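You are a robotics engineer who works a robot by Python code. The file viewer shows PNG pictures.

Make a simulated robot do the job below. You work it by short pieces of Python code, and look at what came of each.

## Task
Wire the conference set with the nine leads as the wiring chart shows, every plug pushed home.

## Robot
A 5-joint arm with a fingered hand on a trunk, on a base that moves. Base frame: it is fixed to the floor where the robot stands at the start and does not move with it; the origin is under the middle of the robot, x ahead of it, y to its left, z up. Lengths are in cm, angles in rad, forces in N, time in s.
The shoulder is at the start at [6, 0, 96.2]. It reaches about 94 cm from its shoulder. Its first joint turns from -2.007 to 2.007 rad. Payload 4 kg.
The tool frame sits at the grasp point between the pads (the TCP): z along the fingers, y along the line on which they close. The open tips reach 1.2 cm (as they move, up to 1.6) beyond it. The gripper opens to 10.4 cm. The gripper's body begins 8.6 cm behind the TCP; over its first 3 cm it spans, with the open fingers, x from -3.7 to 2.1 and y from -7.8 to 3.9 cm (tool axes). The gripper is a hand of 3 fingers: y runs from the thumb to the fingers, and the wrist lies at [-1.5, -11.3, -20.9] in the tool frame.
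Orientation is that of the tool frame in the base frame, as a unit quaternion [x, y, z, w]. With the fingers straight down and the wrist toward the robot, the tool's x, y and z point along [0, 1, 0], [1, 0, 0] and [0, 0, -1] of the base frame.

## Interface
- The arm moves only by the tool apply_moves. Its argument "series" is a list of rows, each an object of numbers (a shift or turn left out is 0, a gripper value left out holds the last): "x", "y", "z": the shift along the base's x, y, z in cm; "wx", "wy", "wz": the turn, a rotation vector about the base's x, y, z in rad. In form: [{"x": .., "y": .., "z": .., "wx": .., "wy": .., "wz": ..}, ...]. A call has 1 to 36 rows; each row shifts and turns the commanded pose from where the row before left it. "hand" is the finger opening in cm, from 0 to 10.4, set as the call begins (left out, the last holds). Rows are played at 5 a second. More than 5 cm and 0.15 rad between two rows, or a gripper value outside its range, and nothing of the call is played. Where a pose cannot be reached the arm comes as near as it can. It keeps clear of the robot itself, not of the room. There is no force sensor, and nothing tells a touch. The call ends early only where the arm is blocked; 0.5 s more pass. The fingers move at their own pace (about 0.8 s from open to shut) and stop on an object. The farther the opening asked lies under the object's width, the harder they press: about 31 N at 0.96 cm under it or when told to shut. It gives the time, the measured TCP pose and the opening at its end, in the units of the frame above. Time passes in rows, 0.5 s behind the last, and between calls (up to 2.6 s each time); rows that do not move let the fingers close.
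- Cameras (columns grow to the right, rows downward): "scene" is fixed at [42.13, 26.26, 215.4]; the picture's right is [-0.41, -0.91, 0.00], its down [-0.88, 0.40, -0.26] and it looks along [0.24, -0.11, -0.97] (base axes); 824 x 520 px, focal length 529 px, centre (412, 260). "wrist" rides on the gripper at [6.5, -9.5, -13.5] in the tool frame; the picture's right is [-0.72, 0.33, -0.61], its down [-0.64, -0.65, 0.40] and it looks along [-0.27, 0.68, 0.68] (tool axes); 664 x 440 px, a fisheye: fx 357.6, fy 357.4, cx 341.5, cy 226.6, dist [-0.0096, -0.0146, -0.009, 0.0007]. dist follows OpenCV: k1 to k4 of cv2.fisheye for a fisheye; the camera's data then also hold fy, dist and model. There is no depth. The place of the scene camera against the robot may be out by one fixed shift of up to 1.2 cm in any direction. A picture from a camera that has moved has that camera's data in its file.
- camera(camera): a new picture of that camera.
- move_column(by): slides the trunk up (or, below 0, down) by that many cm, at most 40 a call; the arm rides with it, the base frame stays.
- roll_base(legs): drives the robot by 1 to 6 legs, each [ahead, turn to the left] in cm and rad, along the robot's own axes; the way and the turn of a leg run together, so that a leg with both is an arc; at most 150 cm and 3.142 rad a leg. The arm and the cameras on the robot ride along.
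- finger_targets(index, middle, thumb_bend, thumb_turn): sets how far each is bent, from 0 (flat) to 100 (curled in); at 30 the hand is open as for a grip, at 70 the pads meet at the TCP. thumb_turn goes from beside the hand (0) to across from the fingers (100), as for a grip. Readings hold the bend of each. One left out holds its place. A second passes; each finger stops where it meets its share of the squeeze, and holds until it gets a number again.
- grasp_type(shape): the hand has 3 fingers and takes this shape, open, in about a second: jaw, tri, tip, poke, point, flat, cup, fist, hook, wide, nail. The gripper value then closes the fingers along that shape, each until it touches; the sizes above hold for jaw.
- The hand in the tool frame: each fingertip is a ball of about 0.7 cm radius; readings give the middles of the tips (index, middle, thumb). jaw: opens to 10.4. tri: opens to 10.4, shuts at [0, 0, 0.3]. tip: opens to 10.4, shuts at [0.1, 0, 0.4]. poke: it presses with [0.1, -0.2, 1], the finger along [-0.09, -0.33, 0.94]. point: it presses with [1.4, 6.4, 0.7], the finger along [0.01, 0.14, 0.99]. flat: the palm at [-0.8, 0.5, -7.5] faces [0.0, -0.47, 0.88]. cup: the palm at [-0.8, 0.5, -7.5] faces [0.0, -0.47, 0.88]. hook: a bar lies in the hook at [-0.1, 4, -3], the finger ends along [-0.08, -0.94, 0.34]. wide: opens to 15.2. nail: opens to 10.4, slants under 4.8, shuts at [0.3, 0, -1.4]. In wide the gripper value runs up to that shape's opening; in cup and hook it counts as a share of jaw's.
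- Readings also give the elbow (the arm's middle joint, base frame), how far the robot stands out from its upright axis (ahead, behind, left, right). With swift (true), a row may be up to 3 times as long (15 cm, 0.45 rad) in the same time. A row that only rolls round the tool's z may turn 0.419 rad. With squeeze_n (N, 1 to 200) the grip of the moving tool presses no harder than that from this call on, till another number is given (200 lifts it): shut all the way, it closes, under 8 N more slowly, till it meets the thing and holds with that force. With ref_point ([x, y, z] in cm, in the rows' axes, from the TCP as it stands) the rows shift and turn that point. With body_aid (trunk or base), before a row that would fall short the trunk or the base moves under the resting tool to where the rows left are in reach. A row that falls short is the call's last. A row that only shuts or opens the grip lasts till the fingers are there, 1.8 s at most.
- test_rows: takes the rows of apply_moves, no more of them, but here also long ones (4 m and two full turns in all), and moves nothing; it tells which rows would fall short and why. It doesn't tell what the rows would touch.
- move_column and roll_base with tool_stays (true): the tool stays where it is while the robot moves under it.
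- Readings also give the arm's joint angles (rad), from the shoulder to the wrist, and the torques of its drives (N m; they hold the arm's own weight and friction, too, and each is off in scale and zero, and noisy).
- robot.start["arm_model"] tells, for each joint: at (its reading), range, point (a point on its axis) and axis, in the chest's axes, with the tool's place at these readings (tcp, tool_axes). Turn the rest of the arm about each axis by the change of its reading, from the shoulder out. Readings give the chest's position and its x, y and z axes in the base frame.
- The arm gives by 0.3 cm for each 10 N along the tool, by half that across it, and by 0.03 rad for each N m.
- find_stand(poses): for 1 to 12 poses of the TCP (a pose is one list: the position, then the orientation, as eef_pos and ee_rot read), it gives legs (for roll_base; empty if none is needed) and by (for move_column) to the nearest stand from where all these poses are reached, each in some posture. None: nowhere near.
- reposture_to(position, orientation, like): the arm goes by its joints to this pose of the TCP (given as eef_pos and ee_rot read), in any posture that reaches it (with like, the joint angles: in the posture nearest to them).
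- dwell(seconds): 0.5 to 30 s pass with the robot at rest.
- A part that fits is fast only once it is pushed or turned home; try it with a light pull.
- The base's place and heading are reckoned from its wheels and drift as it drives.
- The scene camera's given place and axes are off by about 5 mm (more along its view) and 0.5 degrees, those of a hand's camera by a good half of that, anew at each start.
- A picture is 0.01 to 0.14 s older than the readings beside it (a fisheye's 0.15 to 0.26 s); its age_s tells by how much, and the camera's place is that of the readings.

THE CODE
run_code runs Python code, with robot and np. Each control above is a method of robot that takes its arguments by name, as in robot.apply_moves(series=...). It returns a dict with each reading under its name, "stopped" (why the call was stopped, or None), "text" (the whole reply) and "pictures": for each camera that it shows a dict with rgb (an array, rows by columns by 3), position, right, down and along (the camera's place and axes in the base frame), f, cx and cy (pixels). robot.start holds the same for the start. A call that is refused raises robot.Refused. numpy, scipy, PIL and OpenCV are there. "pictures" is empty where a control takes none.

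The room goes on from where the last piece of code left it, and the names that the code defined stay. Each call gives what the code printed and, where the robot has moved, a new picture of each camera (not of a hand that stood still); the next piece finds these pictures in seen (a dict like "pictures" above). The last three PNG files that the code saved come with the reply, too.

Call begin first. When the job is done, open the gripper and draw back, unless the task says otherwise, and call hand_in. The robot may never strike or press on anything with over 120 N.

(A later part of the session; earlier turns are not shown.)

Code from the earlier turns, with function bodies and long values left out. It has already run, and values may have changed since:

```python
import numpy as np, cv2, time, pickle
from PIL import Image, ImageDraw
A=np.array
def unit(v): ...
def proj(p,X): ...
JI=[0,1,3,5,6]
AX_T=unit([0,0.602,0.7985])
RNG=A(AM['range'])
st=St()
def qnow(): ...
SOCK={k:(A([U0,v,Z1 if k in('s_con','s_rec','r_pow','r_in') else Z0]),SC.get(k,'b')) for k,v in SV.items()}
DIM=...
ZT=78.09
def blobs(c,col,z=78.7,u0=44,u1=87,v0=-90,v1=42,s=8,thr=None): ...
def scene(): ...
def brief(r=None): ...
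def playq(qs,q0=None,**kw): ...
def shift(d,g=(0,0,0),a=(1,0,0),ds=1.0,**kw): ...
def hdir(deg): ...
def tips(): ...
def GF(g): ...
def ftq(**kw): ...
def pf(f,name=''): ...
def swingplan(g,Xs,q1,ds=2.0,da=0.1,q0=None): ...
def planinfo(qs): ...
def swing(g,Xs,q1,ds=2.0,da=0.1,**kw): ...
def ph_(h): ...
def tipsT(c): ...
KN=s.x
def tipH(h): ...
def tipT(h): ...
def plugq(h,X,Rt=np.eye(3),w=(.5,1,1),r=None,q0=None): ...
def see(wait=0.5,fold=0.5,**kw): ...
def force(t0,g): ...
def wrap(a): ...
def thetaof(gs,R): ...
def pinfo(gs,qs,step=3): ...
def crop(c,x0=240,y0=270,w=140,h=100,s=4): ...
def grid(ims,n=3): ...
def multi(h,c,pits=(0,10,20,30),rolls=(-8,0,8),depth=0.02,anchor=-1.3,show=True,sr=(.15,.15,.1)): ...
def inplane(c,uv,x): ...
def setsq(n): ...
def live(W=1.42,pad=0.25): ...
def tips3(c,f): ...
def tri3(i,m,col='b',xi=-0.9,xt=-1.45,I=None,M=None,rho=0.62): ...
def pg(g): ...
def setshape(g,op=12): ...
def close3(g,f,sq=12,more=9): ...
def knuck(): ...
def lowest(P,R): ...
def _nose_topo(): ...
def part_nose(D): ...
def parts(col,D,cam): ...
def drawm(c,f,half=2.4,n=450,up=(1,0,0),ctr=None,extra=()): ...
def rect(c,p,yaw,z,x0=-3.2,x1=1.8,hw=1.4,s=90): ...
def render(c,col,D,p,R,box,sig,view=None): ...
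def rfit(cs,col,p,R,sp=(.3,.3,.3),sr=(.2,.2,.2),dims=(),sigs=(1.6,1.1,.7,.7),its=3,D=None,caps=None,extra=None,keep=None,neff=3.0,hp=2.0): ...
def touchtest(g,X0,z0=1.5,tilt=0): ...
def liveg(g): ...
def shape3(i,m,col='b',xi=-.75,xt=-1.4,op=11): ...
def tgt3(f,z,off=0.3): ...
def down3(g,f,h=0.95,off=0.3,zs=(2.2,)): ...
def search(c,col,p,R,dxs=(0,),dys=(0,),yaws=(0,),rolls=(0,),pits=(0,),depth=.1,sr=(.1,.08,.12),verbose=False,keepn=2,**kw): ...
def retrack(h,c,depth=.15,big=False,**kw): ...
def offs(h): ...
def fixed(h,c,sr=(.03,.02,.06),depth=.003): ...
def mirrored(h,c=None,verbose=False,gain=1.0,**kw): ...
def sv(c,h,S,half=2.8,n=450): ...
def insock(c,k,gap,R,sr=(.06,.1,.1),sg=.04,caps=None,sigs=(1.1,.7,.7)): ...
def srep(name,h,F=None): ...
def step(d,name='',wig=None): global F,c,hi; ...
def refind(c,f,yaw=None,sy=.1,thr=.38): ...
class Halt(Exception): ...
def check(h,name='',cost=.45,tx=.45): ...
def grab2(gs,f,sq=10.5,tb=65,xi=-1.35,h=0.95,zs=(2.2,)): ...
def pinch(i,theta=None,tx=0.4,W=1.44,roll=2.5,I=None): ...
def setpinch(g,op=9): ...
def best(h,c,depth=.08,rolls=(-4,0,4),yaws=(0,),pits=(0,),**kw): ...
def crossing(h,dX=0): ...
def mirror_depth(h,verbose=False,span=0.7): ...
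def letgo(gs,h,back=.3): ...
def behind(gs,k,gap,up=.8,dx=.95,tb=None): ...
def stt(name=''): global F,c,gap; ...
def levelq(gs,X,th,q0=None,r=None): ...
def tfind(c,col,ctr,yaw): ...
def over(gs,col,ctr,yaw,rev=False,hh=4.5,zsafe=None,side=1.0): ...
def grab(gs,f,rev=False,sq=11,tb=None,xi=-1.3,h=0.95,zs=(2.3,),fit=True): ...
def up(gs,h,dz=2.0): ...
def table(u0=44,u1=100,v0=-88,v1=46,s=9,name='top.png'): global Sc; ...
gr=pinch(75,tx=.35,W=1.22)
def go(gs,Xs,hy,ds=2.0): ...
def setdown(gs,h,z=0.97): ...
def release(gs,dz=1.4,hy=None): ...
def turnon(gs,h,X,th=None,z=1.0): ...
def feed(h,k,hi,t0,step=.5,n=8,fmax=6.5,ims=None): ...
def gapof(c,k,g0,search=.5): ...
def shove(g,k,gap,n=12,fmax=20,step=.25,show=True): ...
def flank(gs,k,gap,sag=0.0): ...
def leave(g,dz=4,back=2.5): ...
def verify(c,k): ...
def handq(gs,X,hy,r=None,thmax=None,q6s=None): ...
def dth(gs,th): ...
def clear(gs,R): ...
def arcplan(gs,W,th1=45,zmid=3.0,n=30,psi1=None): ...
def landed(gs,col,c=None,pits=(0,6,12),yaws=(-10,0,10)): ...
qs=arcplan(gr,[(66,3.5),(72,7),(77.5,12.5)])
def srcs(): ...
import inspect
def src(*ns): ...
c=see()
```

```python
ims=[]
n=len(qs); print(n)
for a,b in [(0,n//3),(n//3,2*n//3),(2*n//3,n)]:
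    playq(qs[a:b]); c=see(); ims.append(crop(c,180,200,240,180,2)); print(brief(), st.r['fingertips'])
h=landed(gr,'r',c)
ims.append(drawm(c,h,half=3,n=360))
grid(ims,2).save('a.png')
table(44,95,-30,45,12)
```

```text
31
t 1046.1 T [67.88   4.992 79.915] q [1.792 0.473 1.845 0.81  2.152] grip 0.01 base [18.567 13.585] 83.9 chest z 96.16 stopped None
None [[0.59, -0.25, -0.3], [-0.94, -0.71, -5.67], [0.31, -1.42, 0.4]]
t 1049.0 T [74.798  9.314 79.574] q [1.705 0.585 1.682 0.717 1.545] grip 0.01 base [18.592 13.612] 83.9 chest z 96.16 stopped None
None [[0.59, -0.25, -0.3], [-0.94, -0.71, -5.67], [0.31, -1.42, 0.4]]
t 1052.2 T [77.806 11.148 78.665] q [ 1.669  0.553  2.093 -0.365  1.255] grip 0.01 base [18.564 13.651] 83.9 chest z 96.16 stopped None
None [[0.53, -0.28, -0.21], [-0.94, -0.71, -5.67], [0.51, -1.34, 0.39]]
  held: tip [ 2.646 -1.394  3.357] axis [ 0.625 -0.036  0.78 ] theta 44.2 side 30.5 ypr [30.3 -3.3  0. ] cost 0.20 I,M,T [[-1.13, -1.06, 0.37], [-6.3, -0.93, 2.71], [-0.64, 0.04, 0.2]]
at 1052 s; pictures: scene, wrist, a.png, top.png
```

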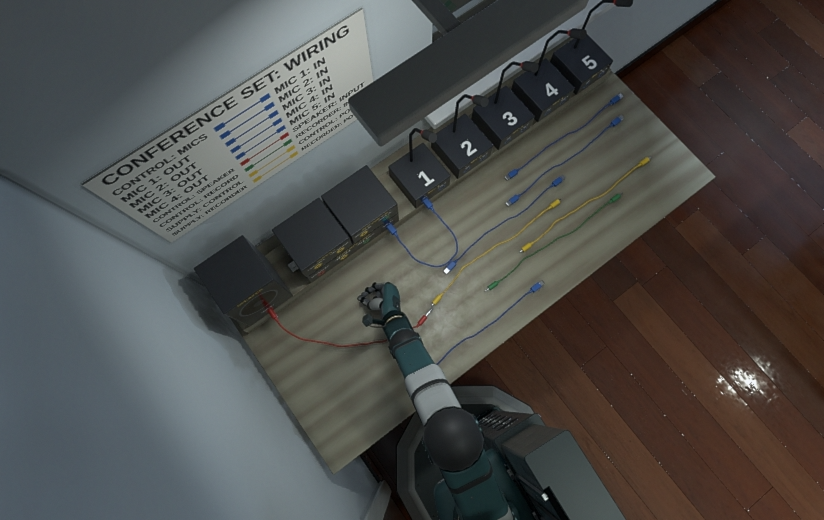

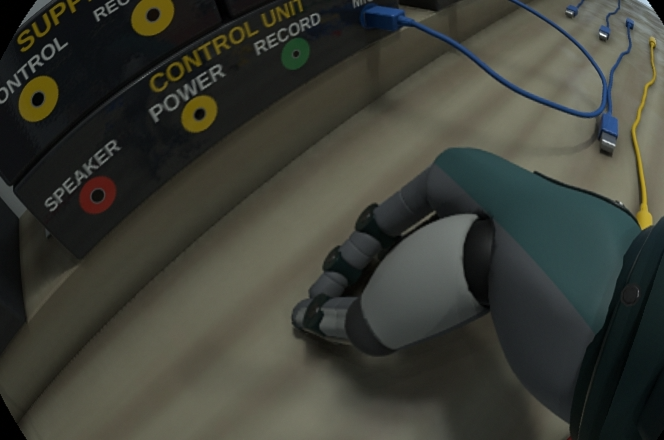

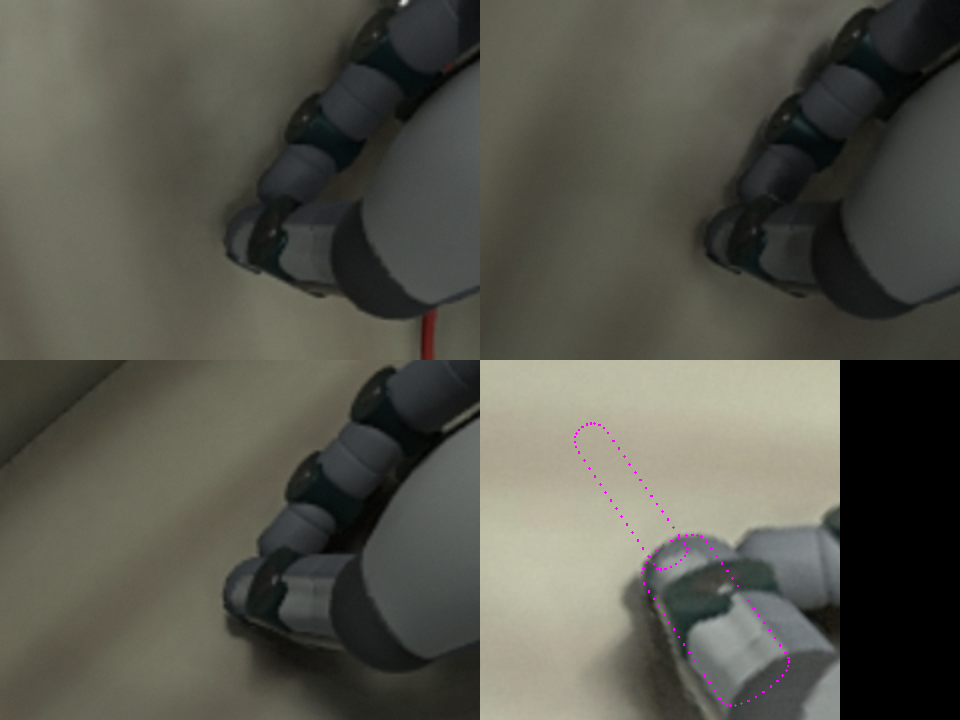

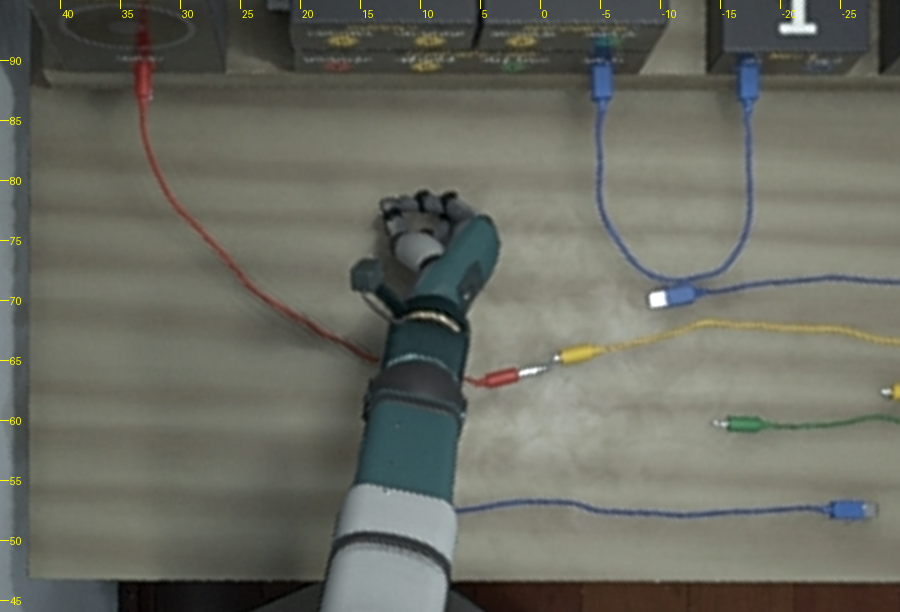

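```python
print(len(st.log))
for j in range(-8,0):
    cc=st.log[j]; print(j,cc['r']['time'] if 'time' in cc['r'] else [k for k in cc['r']][:6],cc['r']['fingertips'],cc['r']['bend'])
c0=st.log[-4]
f0=tfind(c0,'r',(62.5,3.1),-85); pf(f0); print(tips3(c0,f0))
# earlier good holds of the red L plug
for j,cc in enumerate(st.log[-70:]):
    T=A(cc['r']['fingertips']); G=cc['P']+cc['R']@((T[0]+T[2])/2); y=cc['R']@unit(T[0]-T[2])
    print(j-70,np.round(G,1),'span %.2f'%np.linalg.norm(T[0]-T[2]),T[0],T[2],'th %.0f tilt %.0f'%(thetaof(gr,cc['R']),np.degrees(np.arcsin(y[2]))))
drawm(c0,f0,half=3,n=600).save('a.png')
```

```text
420
-8 ['stopped', 'time_s', 'eef_pos', 'ee_rot', 'grip_width', 'shape'] [[0.44, -0.48, -0.44], [-0.94, -0.71, -5.67], [0.42, -4.07, 0.25]] [75.0, 100.0, 54.0, 98.0]
-7 ['stopped', 'time_s', 'eef_pos', 'ee_rot', 'grip_width', 'shape'] [[0.44, -0.48, -0.44], [-0.94, -0.71, -5.67], [0.42, -4.07, 0.25]] [75.0, 100.0, 54.0, 98.0]
-6 ['stopped', 'time_s', 'eef_pos', 'ee_rot', 'grip_width', 'shape'] [[0.44, -0.48, -0.44], [-0.94, -0.71, -5.67], [0.42, -4.07, 0.25]] [75.0, 100.0, 54.0, 98.0]
-5 ['stopped', 'time_s', 'eef_pos', 'ee_rot', 'grip_width', 'shape'] [[0.5, -0.19, -0.36], [-0.94, -0.71, -5.67], [0.24, -2.36, 0.48]] [74.0, 100.0, 68.0, 100.0]
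-4 ['stopped', 'time_s', 'eef_pos', 'ee_rot', 'grip_width', 'shape'] [[0.5, -0.19, -0.36], [-0.94, -0.71, -5.67], [0.24, -2.36, 0.48]] [74.0, 100.0, 68.0, 100.0]
-3 ['stopped', 'time_s', 'eef_pos', 'ee_rot', 'grip_width', 'shape'] [[0.59, -0.25, -0.3], [-0.94, -0.71, -5.67], [0.31, -1.42, 0.4]] [75.0, 100.0, 66.0, 100.0]
-2 ['stopped', 'time_s', 'eef_pos', 'ee_rot', 'grip_width', 'shape'] [[0.59, -0.25, -0.3], [-0.94, -0.71, -5.67], [0.31, -1.42, 0.4]] [75.0, 100.0, 66.0, 100.0]
-1 ['stopped', 'time_s', 'eef_pos', 'ee_rot', 'grip_width', 'shape'] [[0.53, -0.28, -0.21], [-0.94, -0.71, -5.67], [0.51, -1.34, 0.39]] [74.0, 100.0, 69.0, 99.0]
<string>:71: RuntimeWarning: invalid value encountered in sqrt
 front [62.603  1.837 78.695] ypr [-84.1  -0.1   0. ] n 2033 cost 0.39 sd [0.005 0.01  0.002] [0.  0.2 0.2]
[[-1.43, -1.37, 0.52], [-2.17, -2.08, 5.95], [-1.44, 0.96, 0.28]]
-70 [83.4 -4.1 85.5] span 2.14 [ 0.57 -0.4  -0.4 ] [ 0.31 -2.41  0.28] th 51 tilt -0
-69 [83.5 -3.9 85.4] span 2.24 [ 0.47 -0.38 -0.32] [ 0.4  -2.46  0.5 ] th 51 tilt -3
-68 [83.7 -4.3 85.4] span 1.90 [ 0.52 -0.04 -0.18] [ 0.44 -1.84  0.41] th 51 tilt -5
-67 [83.9 -4.  85.6] span 2.25 [ 0.51 -0.21 -0.37] [ 0.38 -2.32  0.39] th 51 tilt -3
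-66 [84.  -3.8 85.8] span 2.13 [ 0.48 -0.59 -0.5 ] [ 0.43 -2.51  0.43] th 51 tilt -1
-65 [84.2 -3.8 85.8] span 2.03 [ 0.47 -0.76 -0.6 ] [ 0.26 -2.58  0.28] th 51 tilt 2
-64 [84.2 -4.  85.8] span 1.92 [ 0.47 -0.33 -0.61] [ 0.25 -2.01  0.3 ] th 51 tilt 5
-63 [84.2 -4.  85.7] span 1.80 [ 0.45 -0.42 -0.52] [ 0.25 -2.01  0.3 ] th 51 tilt 4
-62 [81.9 -3.5 89.8] span 3.50 [ 0.55 -0.38 -0.38] [ 0.48 -3.78  0.45] th 51 tilt -7
-61 [70.3 15.7 82.8] span 3.70 [ 0.55 -0.38 -0.38] [ 0.38 -4.01  0.33] th -13 tilt -3
-60 [69.6 16.1 80.6] span 3.70 [ 0.55 -0.38 -0.38] [ 0.38 -4.01  0.33] th -11 tilt -3
-59 [69.6 16.1 79.3] span 3.70 [ 0.55 -0.38 -0.38] [ 0.38 -4.01  0.33] th -11 tilt -3
-58 [70.2 16.  78.9] span 2.19 [ 0.54 -0.24 -0.24] [ 0.15 -2.22  0.61] th -11 tilt 7
-57 [70.4 16.  80.8] span 2.27 [ 0.42 -0.12 -0.37] [ 0.24 -2.19  0.55] th -11 tilt 9
-56 [64.3 29.  81.5] span 2.27 [ 0.42 -0.12 -0.37] [ 0.24 -2.19  0.55] th -5 tilt 10
-55 [63.4 29.  95.8] span 2.28 [ 0.42 -0.12 -0.37] [ 0.31 -2.21  0.54] th -3 tilt 9
-54 [ 61.2  29.  110.9] span 2.28 [ 0.42 -0.12 -0.37] [ 0.31 -2.21  0.54] th -3 tilt 9
-53 [75.4 30.  79.6] span 2.17 [ 0.42 -0.12 -0.37] [ 0.28 -2.08  0.55] th 1 tilt 11
-52 [78.1 29.4 79. ] span 2.11 [ 0.36 -0.21 -0.32] [ 0.61 -2.18  0.39] th 50 tilt -4
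-51 [77.8 29.5 80.4] span 3.70 [ 0.5  -0.41 -0.45] [ 0.42 -4.03  0.31] th 49 tilt -2
-50 [78.8 30.1 80.9] span 3.70 [ 0.5  -0.41 -0.45] [ 0.42 -4.03  0.31] th 50 tilt -3
-49 [78.2 30.3 80.9] span 3.70 [ 0.5  -0.41 -0.45] [ 0.42 -4.03  0.31] th 30 tilt -3
-48 [78.1 30.7 80.7] span 3.70 [ 0.5  -0.41 -0.45] [ 0.42 -4.03  0.31] th 11 tilt -3
-47 [78.1 30.6 79.2] span 3.70 [ 0.5  -0.41 -0.45] [ 0.42 -4.03  0.31] th 13 tilt -3
-46 [78.5 30.5 79. ] span 2.25 [ 0.46 -0.4  -0.38] [ 0.23 -2.43  0.57] th 13 tilt 11
-45 [79.7 30.9 78.9] span 2.22 [ 0.51 -0.3  -0.23] [ 0.47 -2.39  0.52] th 45 tilt 3
-44 [79.6 30.8 80.7] span 2.22 [ 0.51 -0.3  -0.23] [ 0.47 -2.39  0.52] th 45 tilt 3
-43 [80.7 32.4 85.6] span 2.22 [ 0.51 -0.3  -0.23] [ 0.47 -2.39  0.52] th 39 tilt -32
-42 [82.5 32.3 85.6] span 2.22 [ 0.51 -0.3  -0.23] [ 0.47 -2.39  0.52] th 42 tilt -33
-41 [82.9 32.3 85.6] span 2.22 [ 0.51 -0.3  -0.23] [ 0.47 -2.39  0.52] th 40 tilt -32
-40 [83.  32.3 85.7] span 2.22 [ 0.51 -0.3  -0.23] [ 0.47 -2.39  0.52] th 40 tilt -32
-39 [83.2 32.3 85.8] span 2.22 [ 0.51 -0.3  -0.23] [ 0.47 -2.39  0.52] th 40 tilt -32
-38 [83.5 32.3 85.8] span 2.22 [ 0.51 -0.3  -0.23] [ 0.47 -2.39  0.52] th 40 tilt -32
-37 [83.7 32.3 85.8] span 2.22 [ 0.51 -0.3  -0.23] [ 0.47 -2.39  0.52] th 40 tilt -32
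-36 [84.2 32.3 85.8] span 2.23 [ 0.51 -0.3  -0.23] [ 0.42 -2.39  0.54] th 40 tilt -31
-35 [84.6 32.2 85.8] span 2.23 [ 0.51 -0.3  -0.23] [ 0.42 -2.39  0.54] th 40 tilt -30
-34 [85.  32.3 85.8] span 2.23 [ 0.51 -0.3  -0.23] [ 0.42 -2.39  0.54] th 40 tilt -30
-33 [85.4 32.2 85.9] span 2.13 [ 0.51 -0.3  -0.23] [ 0.3  -2.34  0.34] th 40 tilt -31
-32 [85.9 32.1 86.1] span 2.14 [ 0.51 -0.3  -0.23] [ 0.42 -2.33  0.44] th 40 tilt -32
-31 [85.8 32.6 86.6] span 3.25 [ 0.49 -0.52 -0.2 ] [ 0.4  -3.73  0.28] th 40 tilt -39
-30 [82.5 32.5 85.7] span 3.43 [ 0.52 -0.39 -0.47] [ 0.4  -3.73  0.28] th 46 tilt -45
-29 [82.7 32.5 85.4] span 2.15 [ 0.52 -0.39 -0.47] [ 0.43 -2.38  0.35] th 47 tilt -39
-28 [82.8 32.4 85.4] span 2.15 [ 0.52 -0.39 -0.47] [ 0.43 -2.38  0.35] th 47 tilt -39
-27 [83.  32.4 85.4] span 2.29 [ 0.47 -0.32 -0.36] [ 0.33 -2.5   0.32] th 47 tilt -41
-26 [83.4 32.4 85.5] span 2.36 [ 0.59 -0.35 -0.31] [ 0.48 -2.61  0.37] th 47 tilt -42
-25 [83.8 32.5 85.4] span 2.48 [ 0.52 -0.19 -0.06] [ 0.88 -2.59  0.47] th 47 tilt -53
-24 [82.7 32.4 85.3] span 2.11 [ 0.51 -0.37 -0.43] [ 0.34 -2.35  0.27] th 47 tilt -39
-23 [82.7 32.4 85.1] span 1.73 [ 0.61 -0.33 -0.31] [ 0.07 -1.75  0.51] th 47 tilt -22
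-22 [82.8 32.4 85.1] span 1.73 [ 0.61 -0.33 -0.31] [ 0.07 -1.75  0.51] th 47 tilt -22
-21 [82.9 32.5 85.1] span 1.69 [ 0.52 -0.21 -0.3 ] [ 0.   -1.65  0.41] th 47 tilt -24
-20 [82.9 32.4 85.2] span 1.71 [ 0.52 -0.45 -0.35] [ 0.03 -1.83  0.53] th 47 tilt -21
-19 [83.  32.6 85.2] span 1.61 [ 0.47 -0.52 -0.3 ] [ 0.03 -1.83  0.53] th 47 tilt -22
-18 [83.2 32.5 85.2] span 1.70 [ 0.49 -0.49 -0.39] [ 0.04 -1.87  0.49] th 47 tilt -22
-17 [83.6 32.6 85.1] span 1.63 [ 0.53 -0.6  -0.41] [ 0.04 -1.87  0.49] th 47 tilt -19
-16 [83.7 32.6 85.1] span 1.63 [ 0.53 -0.6  -0.41] [ 0.04 -1.87  0.49] th 47 tilt -19
-15 [84.  32.5 85.1] span 1.63 [ 0.53 -0.6  -0.41] [ 0.04 -1.87  0.49] th 47 tilt -19
-14 [84.2 32.5 85.1] span 1.63 [ 0.53 -0.6  -0.41] [ 0.04 -1.87  0.49] th 47 tilt -19
-13 [84.1 32.5 85.2] span 1.85 [ 0.55 -0.57 -0.55] [-0.1  -1.95  0.5 ] th 47 tilt -15
-12 [84.3 32.6 85.2] span 1.86 [ 0.55 -0.78 -0.57] [ 0.   -2.22  0.47] th 47 tilt -18
-11 [84.3 32.6 85.1] span 1.78 [ 0.44 -0.9  -0.64] [ 0.   -2.22  0.47] th 47 tilt -18
-10 [84.3 32.6 85.2] span 2.05 [ 0.48 -0.86 -0.8 ] [ 0.02 -2.36  0.52] th 47 tilt -17
-9 [81.7 30.4 90.2] span 3.24 [ 0.52 -0.94 -0.73] [ 0.43 -4.01  0.31] th 46 tilt -39
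-8 [62.4  3.3 82.9] span 3.66 [ 0.44 -0.48 -0.44] [ 0.42 -4.07  0.25] th -10 tilt -3
-7 [62.8  3.1 80.7] span 3.66 [ 0.44 -0.48 -0.44] [ 0.42 -4.07  0.25] th -10 tilt -3
-6 [62.8  3.1 79.3] span 3.66 [ 0.44 -0.48 -0.44] [ 0.42 -4.07  0.25] th -10 tilt -3
-5 [62.3  3.2 79.1] span 2.34 [ 0.5  -0.19 -0.36] [ 0.24 -2.36  0.48] th -10 tilt 6
-4 [62.3  3.2 79.1] span 2.34 [ 0.5  -0.19 -0.36] [ 0.24 -2.36  0.48] th -10 tilt 6
-3 [68.7  5.1 80.4] span 1.39 [ 0.59 -0.25 -0.3 ] [ 0.31 -1.42  0.4 ] th 1 tilt -6
-2 [75.3  9.9 80.2] span 1.39 [ 0.59 -0.25 -0.3 ] [ 0.31 -1.42  0.4 ] th 9 tilt -4
-1 [77.8 12.  79.1] span 1.22 [ 0.53 -0.28 -0.21] [ 0.51 -1.34  0.39] th 45 tilt 9
at 1052 s; pictures: a.png
```

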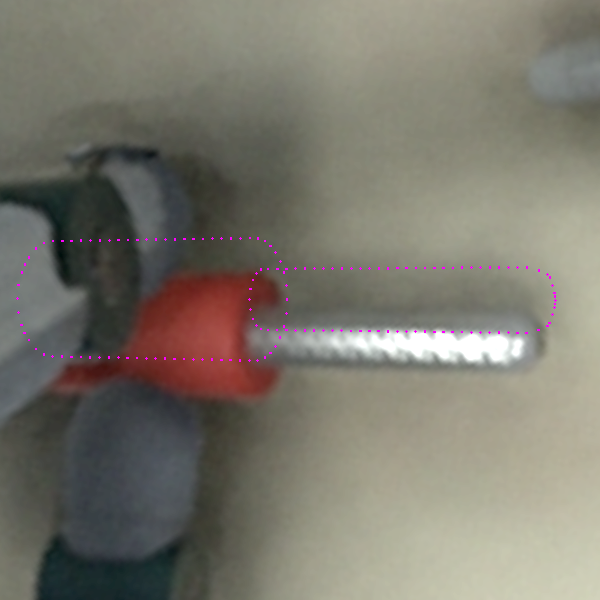

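```python
for j in (-59,-58,-47,-46,-45,-6,-5):
    cc=st.log[j]; print(j,np.round(tipsT(cc)[[0,2],2]-ZT,2),'rings',len(cc.get('rings',())))
src('skew','find','look','held','carry','tipsT','tips','fI')
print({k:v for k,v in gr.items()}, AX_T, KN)
```

```text
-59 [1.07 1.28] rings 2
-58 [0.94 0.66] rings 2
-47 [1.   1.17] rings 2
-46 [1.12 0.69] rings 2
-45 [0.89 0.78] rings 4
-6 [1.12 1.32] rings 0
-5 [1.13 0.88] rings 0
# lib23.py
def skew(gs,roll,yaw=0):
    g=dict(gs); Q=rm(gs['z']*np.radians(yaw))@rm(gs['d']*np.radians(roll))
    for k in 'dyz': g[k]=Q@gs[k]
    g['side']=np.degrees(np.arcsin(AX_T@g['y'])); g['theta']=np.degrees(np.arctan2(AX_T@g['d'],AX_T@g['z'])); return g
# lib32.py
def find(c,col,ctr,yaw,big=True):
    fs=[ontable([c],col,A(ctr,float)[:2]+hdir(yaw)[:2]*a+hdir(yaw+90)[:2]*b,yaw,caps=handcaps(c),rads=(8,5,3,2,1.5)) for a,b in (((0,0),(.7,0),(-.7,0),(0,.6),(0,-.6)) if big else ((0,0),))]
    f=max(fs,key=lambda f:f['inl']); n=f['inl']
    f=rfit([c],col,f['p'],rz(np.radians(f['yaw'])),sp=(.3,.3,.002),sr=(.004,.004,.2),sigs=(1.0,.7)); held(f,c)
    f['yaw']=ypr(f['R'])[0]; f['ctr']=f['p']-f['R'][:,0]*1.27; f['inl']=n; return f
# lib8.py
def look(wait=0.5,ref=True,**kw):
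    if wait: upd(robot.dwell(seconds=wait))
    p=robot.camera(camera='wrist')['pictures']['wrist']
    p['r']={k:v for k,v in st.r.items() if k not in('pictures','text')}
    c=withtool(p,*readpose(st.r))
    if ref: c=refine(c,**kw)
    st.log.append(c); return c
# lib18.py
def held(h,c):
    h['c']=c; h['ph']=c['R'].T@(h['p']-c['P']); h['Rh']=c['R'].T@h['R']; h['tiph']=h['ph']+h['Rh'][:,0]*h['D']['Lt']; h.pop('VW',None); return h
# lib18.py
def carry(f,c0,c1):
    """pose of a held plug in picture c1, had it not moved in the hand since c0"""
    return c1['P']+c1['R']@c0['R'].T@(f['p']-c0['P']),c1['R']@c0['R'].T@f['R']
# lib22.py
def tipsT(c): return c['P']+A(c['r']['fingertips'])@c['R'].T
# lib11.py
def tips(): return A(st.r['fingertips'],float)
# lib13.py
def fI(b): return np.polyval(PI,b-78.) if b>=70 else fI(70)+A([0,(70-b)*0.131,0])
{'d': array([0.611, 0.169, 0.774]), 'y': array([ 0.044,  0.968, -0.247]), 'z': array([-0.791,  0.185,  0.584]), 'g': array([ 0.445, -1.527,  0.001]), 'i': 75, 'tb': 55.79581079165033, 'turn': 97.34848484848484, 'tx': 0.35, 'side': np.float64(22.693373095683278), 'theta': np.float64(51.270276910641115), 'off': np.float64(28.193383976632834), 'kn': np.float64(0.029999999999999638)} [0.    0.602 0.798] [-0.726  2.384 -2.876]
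at 1052 s; pictures: none, as the robot has not moved
```

```python
code='''
def span():
    T=tips(); return float(np.linalg.norm(T[0]-T[2]))
def seen_col(c,h):
    """share of the plug's front body pixels that have its colour"""
    X=h['p']-h['R'][:,0]*A([[.15],[.3],[.45]]); X=np.concatenate([X+h['R'][:,1]*s for s in(-.2,0,.2)]); uv=np.round(proj(c,X)).astype(int)
    V=c['rgb'][uv[:,1],uv[:,0]].astype(np.float32); return float(np.mean(V.max(1)-V.min(1)>45))
def check(h,name='',cost=.45,tx=.45):
    T=A(h['c']['r']['fingertips']); sp=np.linalg.norm(T[0]-T[2])
    if h['med']>cost or abs(T[2,0]-h.get('tx',0))>tx or sp<1.85 or seen_col(h['c'],h)<.4:
        grid([crop(h['c'],220,240,180,130,3),drawm(h['c'],h)],2).save('halt.png'); ph_(h); raise Halt('%s: cost %.2f span %.2f colour %.1f thumb %s'%(name,h['med'],sp,seen_col(h['c'],h),T[2]))
def grabr(gs,f,sq=10,tb=None,xi=-1.3,zi=0.84,zs=(2.3,)):
    """come down round a round plug till the index is at the table, and close the pinch"""
    col=f['col']; w=DIM[col].get('wb',.61)
    for z in list(zs)+[1.05]:
        hy=f['yaw']; X=f['p']+f['R'][:,0]*xi+hdir(hy-90)*0.3; X[2]=ZT+z; q1,e,th,y2=handq(gs,X,hy)
        if e>.05 or np.abs(q1-qnow()).max()>.6: raise Halt('grab pose %s'%q1)
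        t0=tq(); swing(gs['g'],[X],q1,ds=1 if z>1.1 else .4); c=see(); f=refind(c,f,sy=.05)
    T=A(tips3(c,f)); print('down: yaw %.1f mismatch %.1f lean %.1f'%(f['yaw'],wrap(y2-hy),th),'I,T',T[[0,2]].tolist(),'cost %.2f'%f['med'])
    if f['med']>.6 or T[0,2]>.9: drawm(c,f).save('halt.png'); raise Halt('down')
    d=f['R'][:,1]*(-(w+.62)-T[0,1])+f['R'][:,0]*np.clip(xi-T[0,0],-.5,.5); d[2]=0; shift(d,g=gs['g'],a=gs['y'],ds=.3)
    for j in range(2):
        dz=zi-(tipsT(c)[0,2]-ZT)
        if dz>-.05: break
        shift([0,0,max(dz,-.45 if j==0 else -.15)],g=gs['g'],a=gs['y'],ds=.2); c=see(.5); F=force(t0,gs['g']); print('  index height %.2f'%(tipsT(c)[0,2]-ZT),'F',np.round(F,1),tips()[0])
    ftq(thumb_bend=gs['tb']-3); setsq(sq); ftq(thumb_bend=tb or gs['tb']+12); c=see(0.6); print('  closed: heights',np.round(tipsT(c)[[0,2],2]-ZT,2),'span %.2f'%span(),'F',np.round(force(t0,gs['g']),1))
    h=search(c,col,f['p'],f['R'],yaws=(0,wrap(y2-hy)) if abs(wrap(y2-hy))>3 else (0,),dys=(-.2,0,.2),depth=.04,sr=(.04,.04,.12)); h['tx']=gs['tx']; ph_(h); return h
'''
open('lib59.py','w').write(code); exec(code)
shift([0,0,4],g=gr['g'],a=gr['y']); setpinch(gr,op=10)
Sc=scene(); print(blobs(Sc,'r',u0=55,u1=70,v0=-3,v1=8))
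f=over(gr,'r',(63.5,3.2),-78,zsafe=ZT+6); drawm(f['c'],f,half=3.2).save('a.png')
```

```text
[(array([63.508,  3.325]), np.float64(103.24892106764287), 1.484375)]
over: q [1.849 0.577 1.619 1.431 2.535] lean -16.5 mismatch 0.0
 front [63.65   1.835 78.695] ypr [-77.3  -0.1  -0. ] n 2143 cost 0.22 sd [0.004 0.006 0.002] [0.  0.2 0.1]
at 1060 s; pictures: scene, wrist, a.png
```

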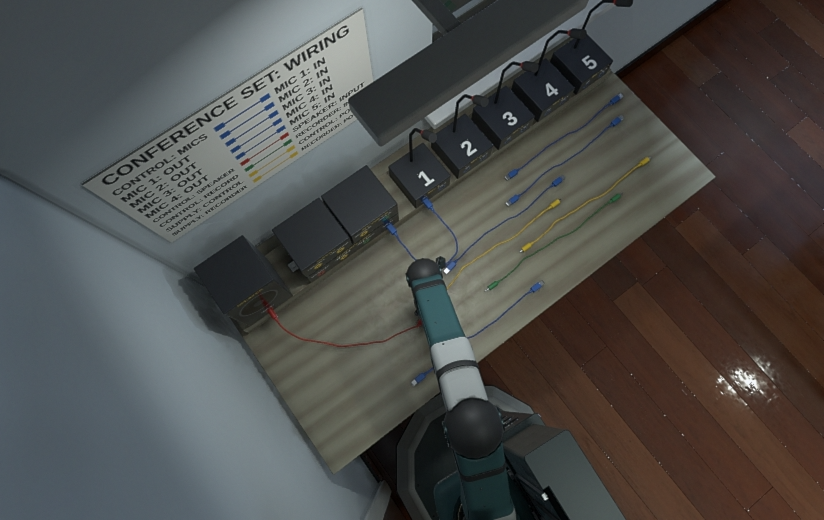

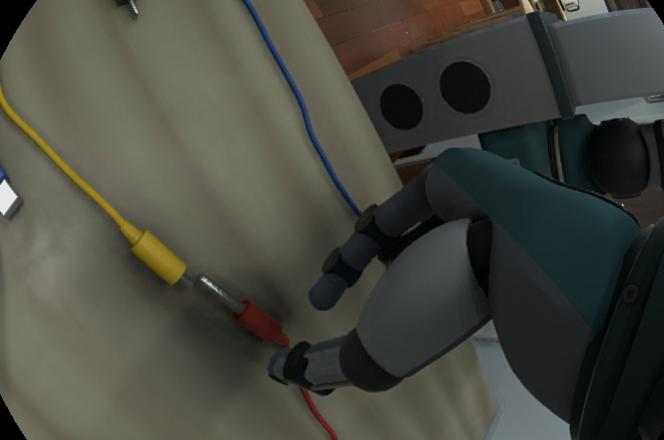

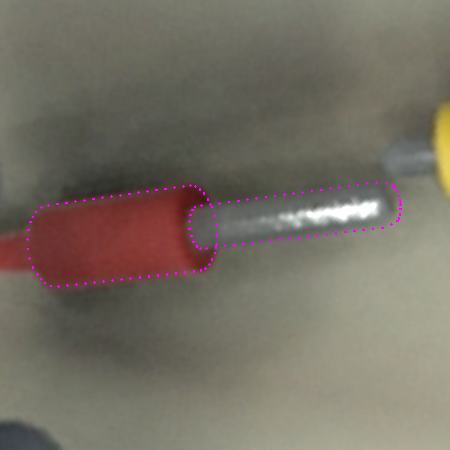

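```python
h=grabr(gr,f); check(h,'grab'); ims=[drawm(h['c'],h,half=3.2)]
h=up(gr,h,2.0); ims.append(drawm(h['c'],h,half=3.2)); grid(ims,2).save('a.png'); print(span(),seen_col(h['c'],h))
```

```text
down: yaw -77.9 mismatch 0.0 lean -16.6 I,T [[-1.22, -1.32, 0.49], [-1.14, 2.35, 0.83]] cost 0.32
  index height 0.86 F [-0.1  0.   0.2] [ 0.54 -0.5  -0.28]
  closed: heights [0.89 0.8 ] span 2.27 F [-0.2 -0.6 -2.6]
  held: tip [ 4.577 -2.323 -0.813] axis [ 0.936 -0.252 -0.246] theta -21.7 side 19.8 ypr [-69.2   2.2  -0.2] cost 0.38 I,M,T [[-1.35, -1.12, 0.23], [-1.37, -1.92, 5.81], [-1.56, 1.14, 0.16]]
  held: tip [ 4.577 -2.323 -0.813] axis [ 0.936 -0.252 -0.246] theta -21.7 side 19.8 ypr [-69.2   2.2  -0.2] cost 0.38 I,M,T [[-1.35, -1.12, 0.23], [-1.37, -1.92, 5.81], [-1.56, 1.14, 0.16]]
Traceback (most recent call last):
  File "code185", line 1, in <module>
    h=grabr(gr,f); check(h,'grab'); ims=[drawm(h['c'],h,half=3.2)]
                   ~~~~~^^^^^^^^^^
Halt: grab: cost 0.38 span 2.27 colour 0.0 thumb [ 0.05 -2.28  0.49]
at 1068 s; pictures: scene, wrist, halt.png
```

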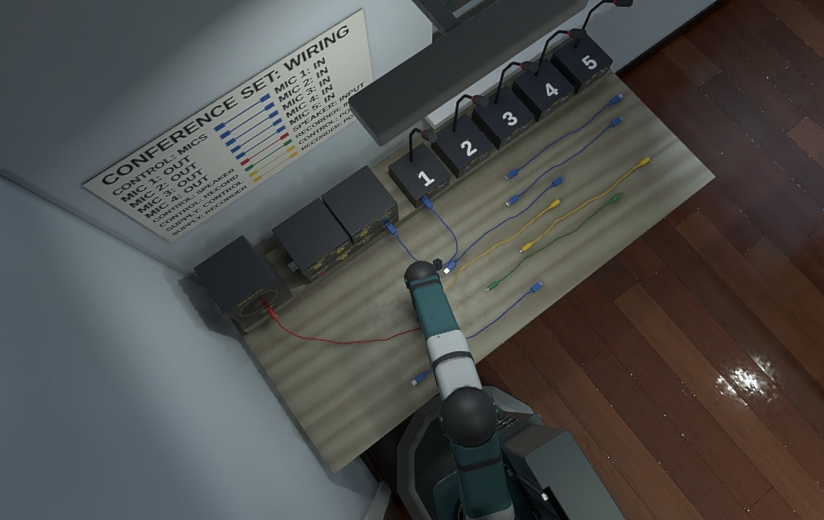

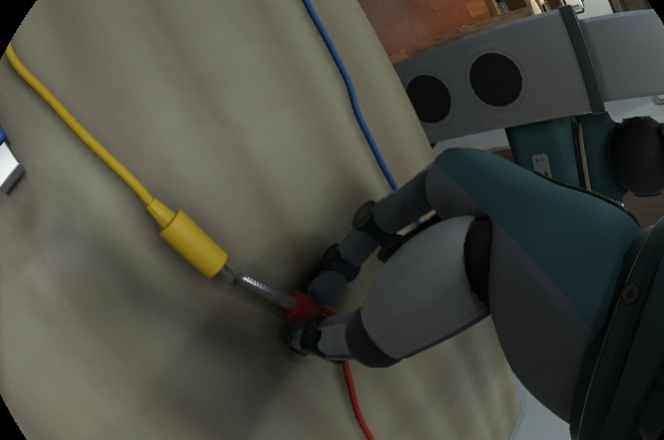

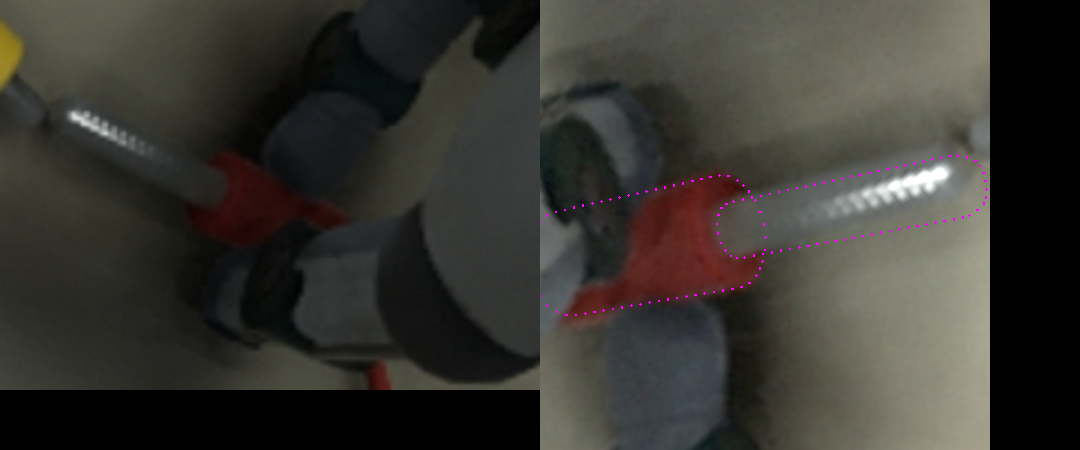

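```python
code='''
def seen_col(c,h):
    """share of the plug's front body pixels that have its colour"""
    w=c['position']-h['p']; w=unit(w-h['R'][:,0]*(w@h['R'][:,0])); l=np.cross(w,h['R'][:,0])
    X=h['p']+w*.55-h['R'][:,0]*A([[.15],[.3],[.45]]); X=np.concatenate([X+l*s for s in(-.2,0,.2)]); uv=np.round(proj(c,X)).astype(int)
    V=c['rgb'][uv[:,1],uv[:,0]].astype(np.float32); return float(np.mean((V.max(1)-V.min(1))/(V.max(1)+5)>.42))
'''
open('lib60.py','w').write(code); exec(code)
print(seen_col(h['c'],h)); ims=[drawm(h['c'],h,half=3.2)]
h=up(gr,h,2.0); ims.append(drawm(h['c'],h,half=3.2)); grid(ims,2).save('a.png'); print(span(),seen_col(h['c'],h),tips())
```

```text
1.0
  held: tip [ 4.615 -2.401 -0.717] axis [ 0.937 -0.277 -0.214] theta -20.9 side 19.1 ypr [-67.3   0.8  -0.4] cost 0.28 I,M,T [[-1.42, -1.07, 0.21], [-1.6, -1.87, 5.79], [-1.56, 1.2, 0.13]]
2.2744010200490146 1.0 [[ 0.63 -0.22 -0.28]
 [-0.94 -0.71 -5.67]
 [ 0.05 -2.28  0.49]]
at 1070 s; pictures: scene, wrist, a.png
```

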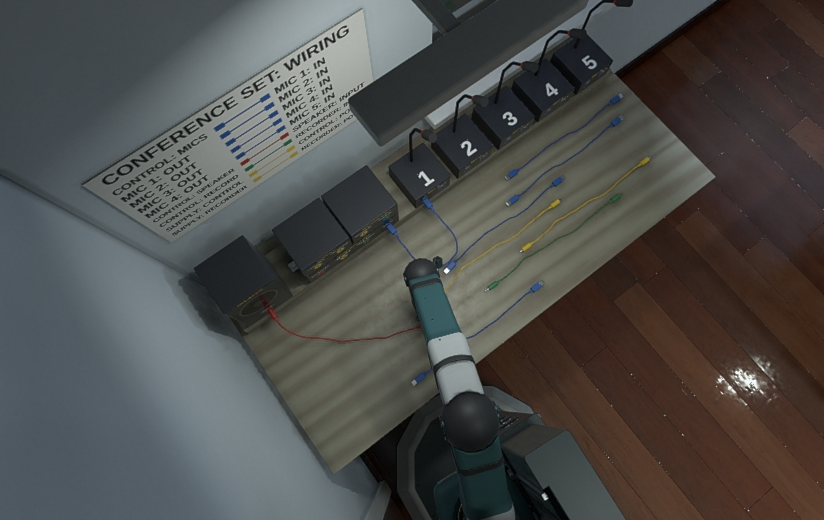

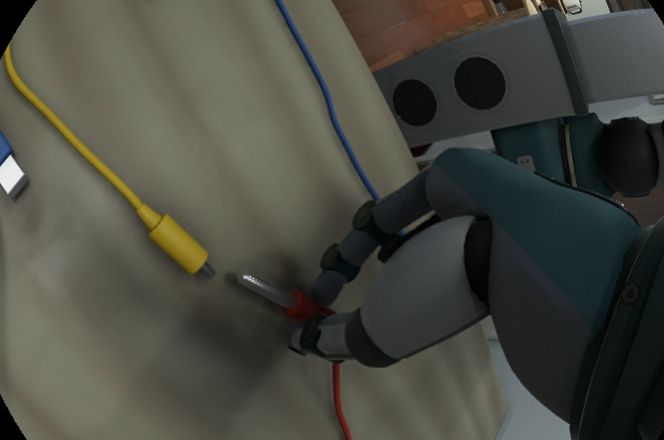

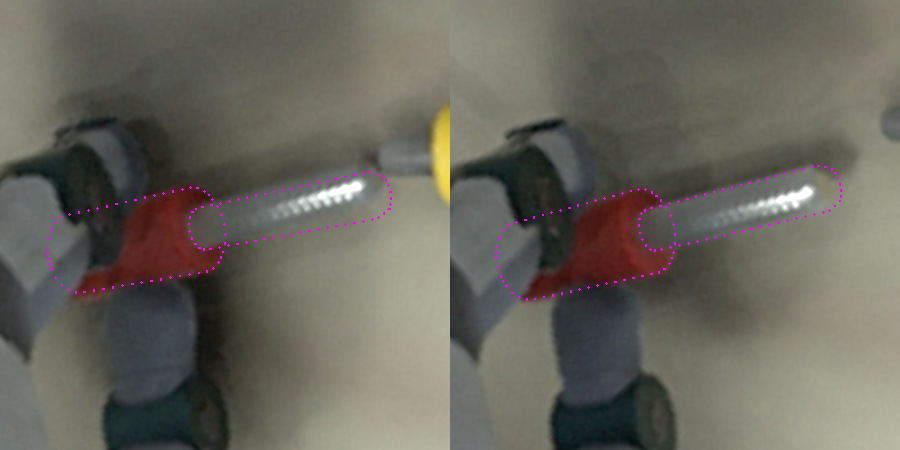

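```python
qs=arcplan(gr,[(66,3.8),(72,7),(77.5,12.5)]); n=len(qs); print(n,planinfo(qs)); ims=[]
for a,b in [(0,n//3),(n//3,2*n//3),(2*n//3,n)]:
    playq(qs[a:b]); c=see(); ims.append(crop(c,200,220,200,150,3)); print(brief(), st.r['fingertips'],'span %.2f'%span())
    if span()<1.85: break
else:
    h=landed(gr,'r',c); ims.append(drawm(c,h,half=3,n=450))
grid(ims,2).save('a.png')
table(44,95,-30,45,12)
```

```text
31 rows 31 zmin 76.0 umax 81.4 vmax 16.6
t 1072.5 T [68.405  5.218 80.092] q [1.792 0.485 1.82  0.822 2.058] grip 0.75 base [18.564 13.651] 83.9 chest z 96.16 stopped None
None [[0.63, -0.22, -0.28], [-0.94, -0.71, -5.67], [0.05, -2.28, 0.49]] span 2.27
t 1075.3 T [75.039  9.478 79.423] q [1.702 0.593 1.672 0.724 1.553] grip 0.75 base [18.564 13.651] 83.9 chest z 96.16 stopped None
None [[0.63, -0.22, -0.28], [-0.94, -0.71, -5.67], [0.05, -2.28, 0.49]] span 2.27
t 1078.4 T [77.933 11.139 78.547] q [ 1.669  0.559  2.087 -0.363  1.251] grip 0.74 base [18.573 13.661] 83.9 chest z 96.16 stopped None
None [[0.63, -0.22, -0.28], [-0.94, -0.71, -5.67], [0.27, -2.43, 0.45]] span 2.36
  held: tip [ 3.92  -0.651  3.016] axis [0.78  0.142 0.609] theta 38.1 side 22.0 ypr [17.6  7.4  0.3] cost 0.54 I,M,T [[-1.5, -1.18, 0.32], [-6.08, -2.06, 3.48], [-1.65, 1.15, 0.03]]
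at 1078 s; pictures: scene, wrist, a.png, top.png
```

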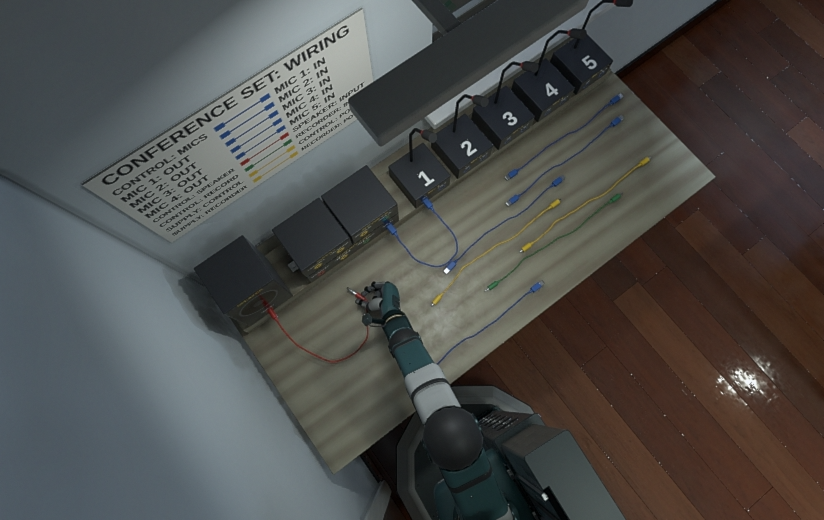

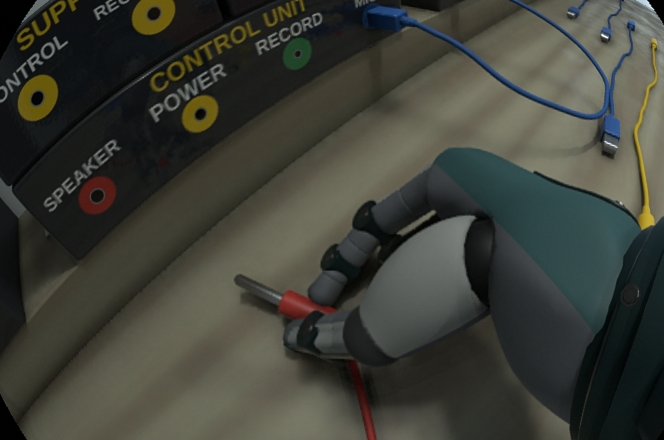

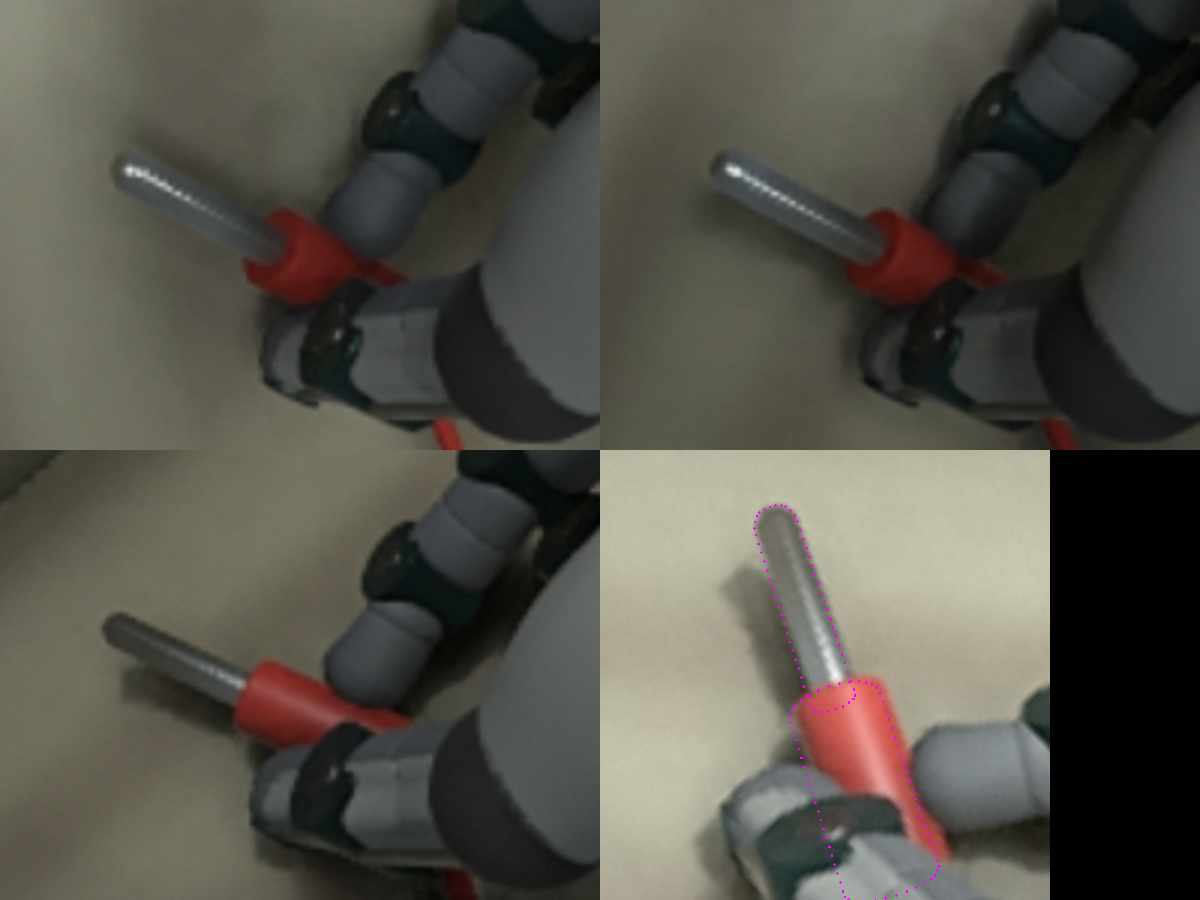

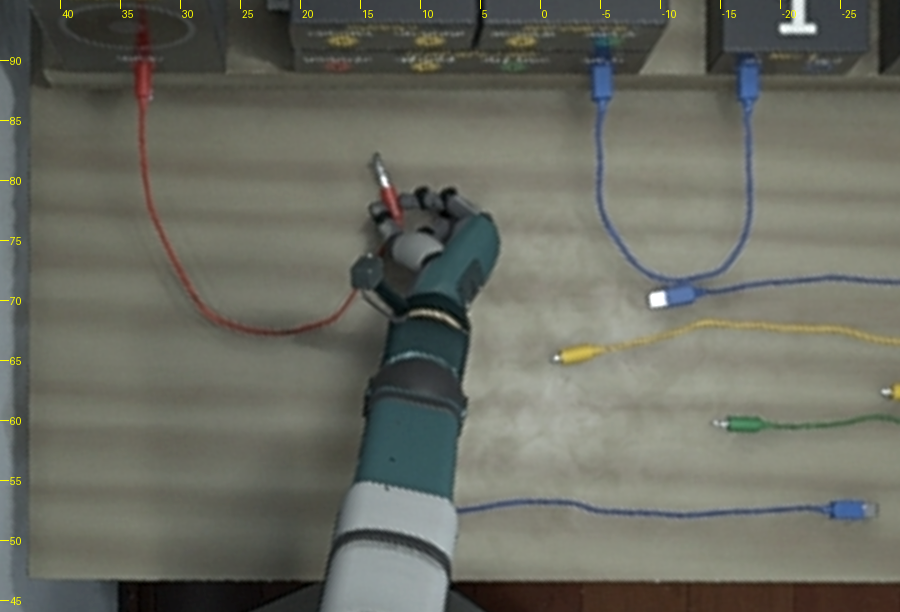

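```python
h=up(gr,h,1.5)
h=best(h,h['c'],pits=(-6,0,6),yaws=(-4,0,4),depth=.12); ph_(h); ims=[drawm(h['c'],h,half=3)]
k='c_spk'; S=SOCK[k][0]
q1,e,yp=plugq(h,S-[2.5,0,0],q0=qnow()); print(q1[JI],e,yp)
X0=tipT(h); via=A([min(X0[0],82.5),S[1]-1,S[2]-1]); qs=swingplan(tipH(h),[via,S-[2.5,0,0]],q1,ds=.8); print(planinfo(qs),X0)
grid(ims,2).save('a.png')
```

```text
held: tip [ 4.037 -0.95   2.888] axis [0.828 0.023 0.56 ] theta 30.6 side 25.3 ypr [23.5 12.7 -0.6] cost 0.55 I,M,T [[-1.57, -0.97, 0.51], [-5.9, -1.4, 4.09], [-1.51, 1.31, 0.1]]
  held: tip [ 4.186 -1.025  2.81 ] axis [ 0.877 -0.03   0.479] theta 23.8 side 25.7 ypr [25.4 18.6 -1.6] cost 0.54 I,M,T [[-1.61, -0.88, 0.83], [-5.56, -1.22, 4.84], [-1.53, 1.4, 0.43]]
[1.572 0.496 1.711 0.56  1.795] 5.870046366090628e-14 [-0.     0.    25.225]
rows 9 zmin 78.3 umax 82.2 vmax 20.8 [81.993 14.111 81.275]
at 1080 s; pictures: scene, wrist, a.png
```

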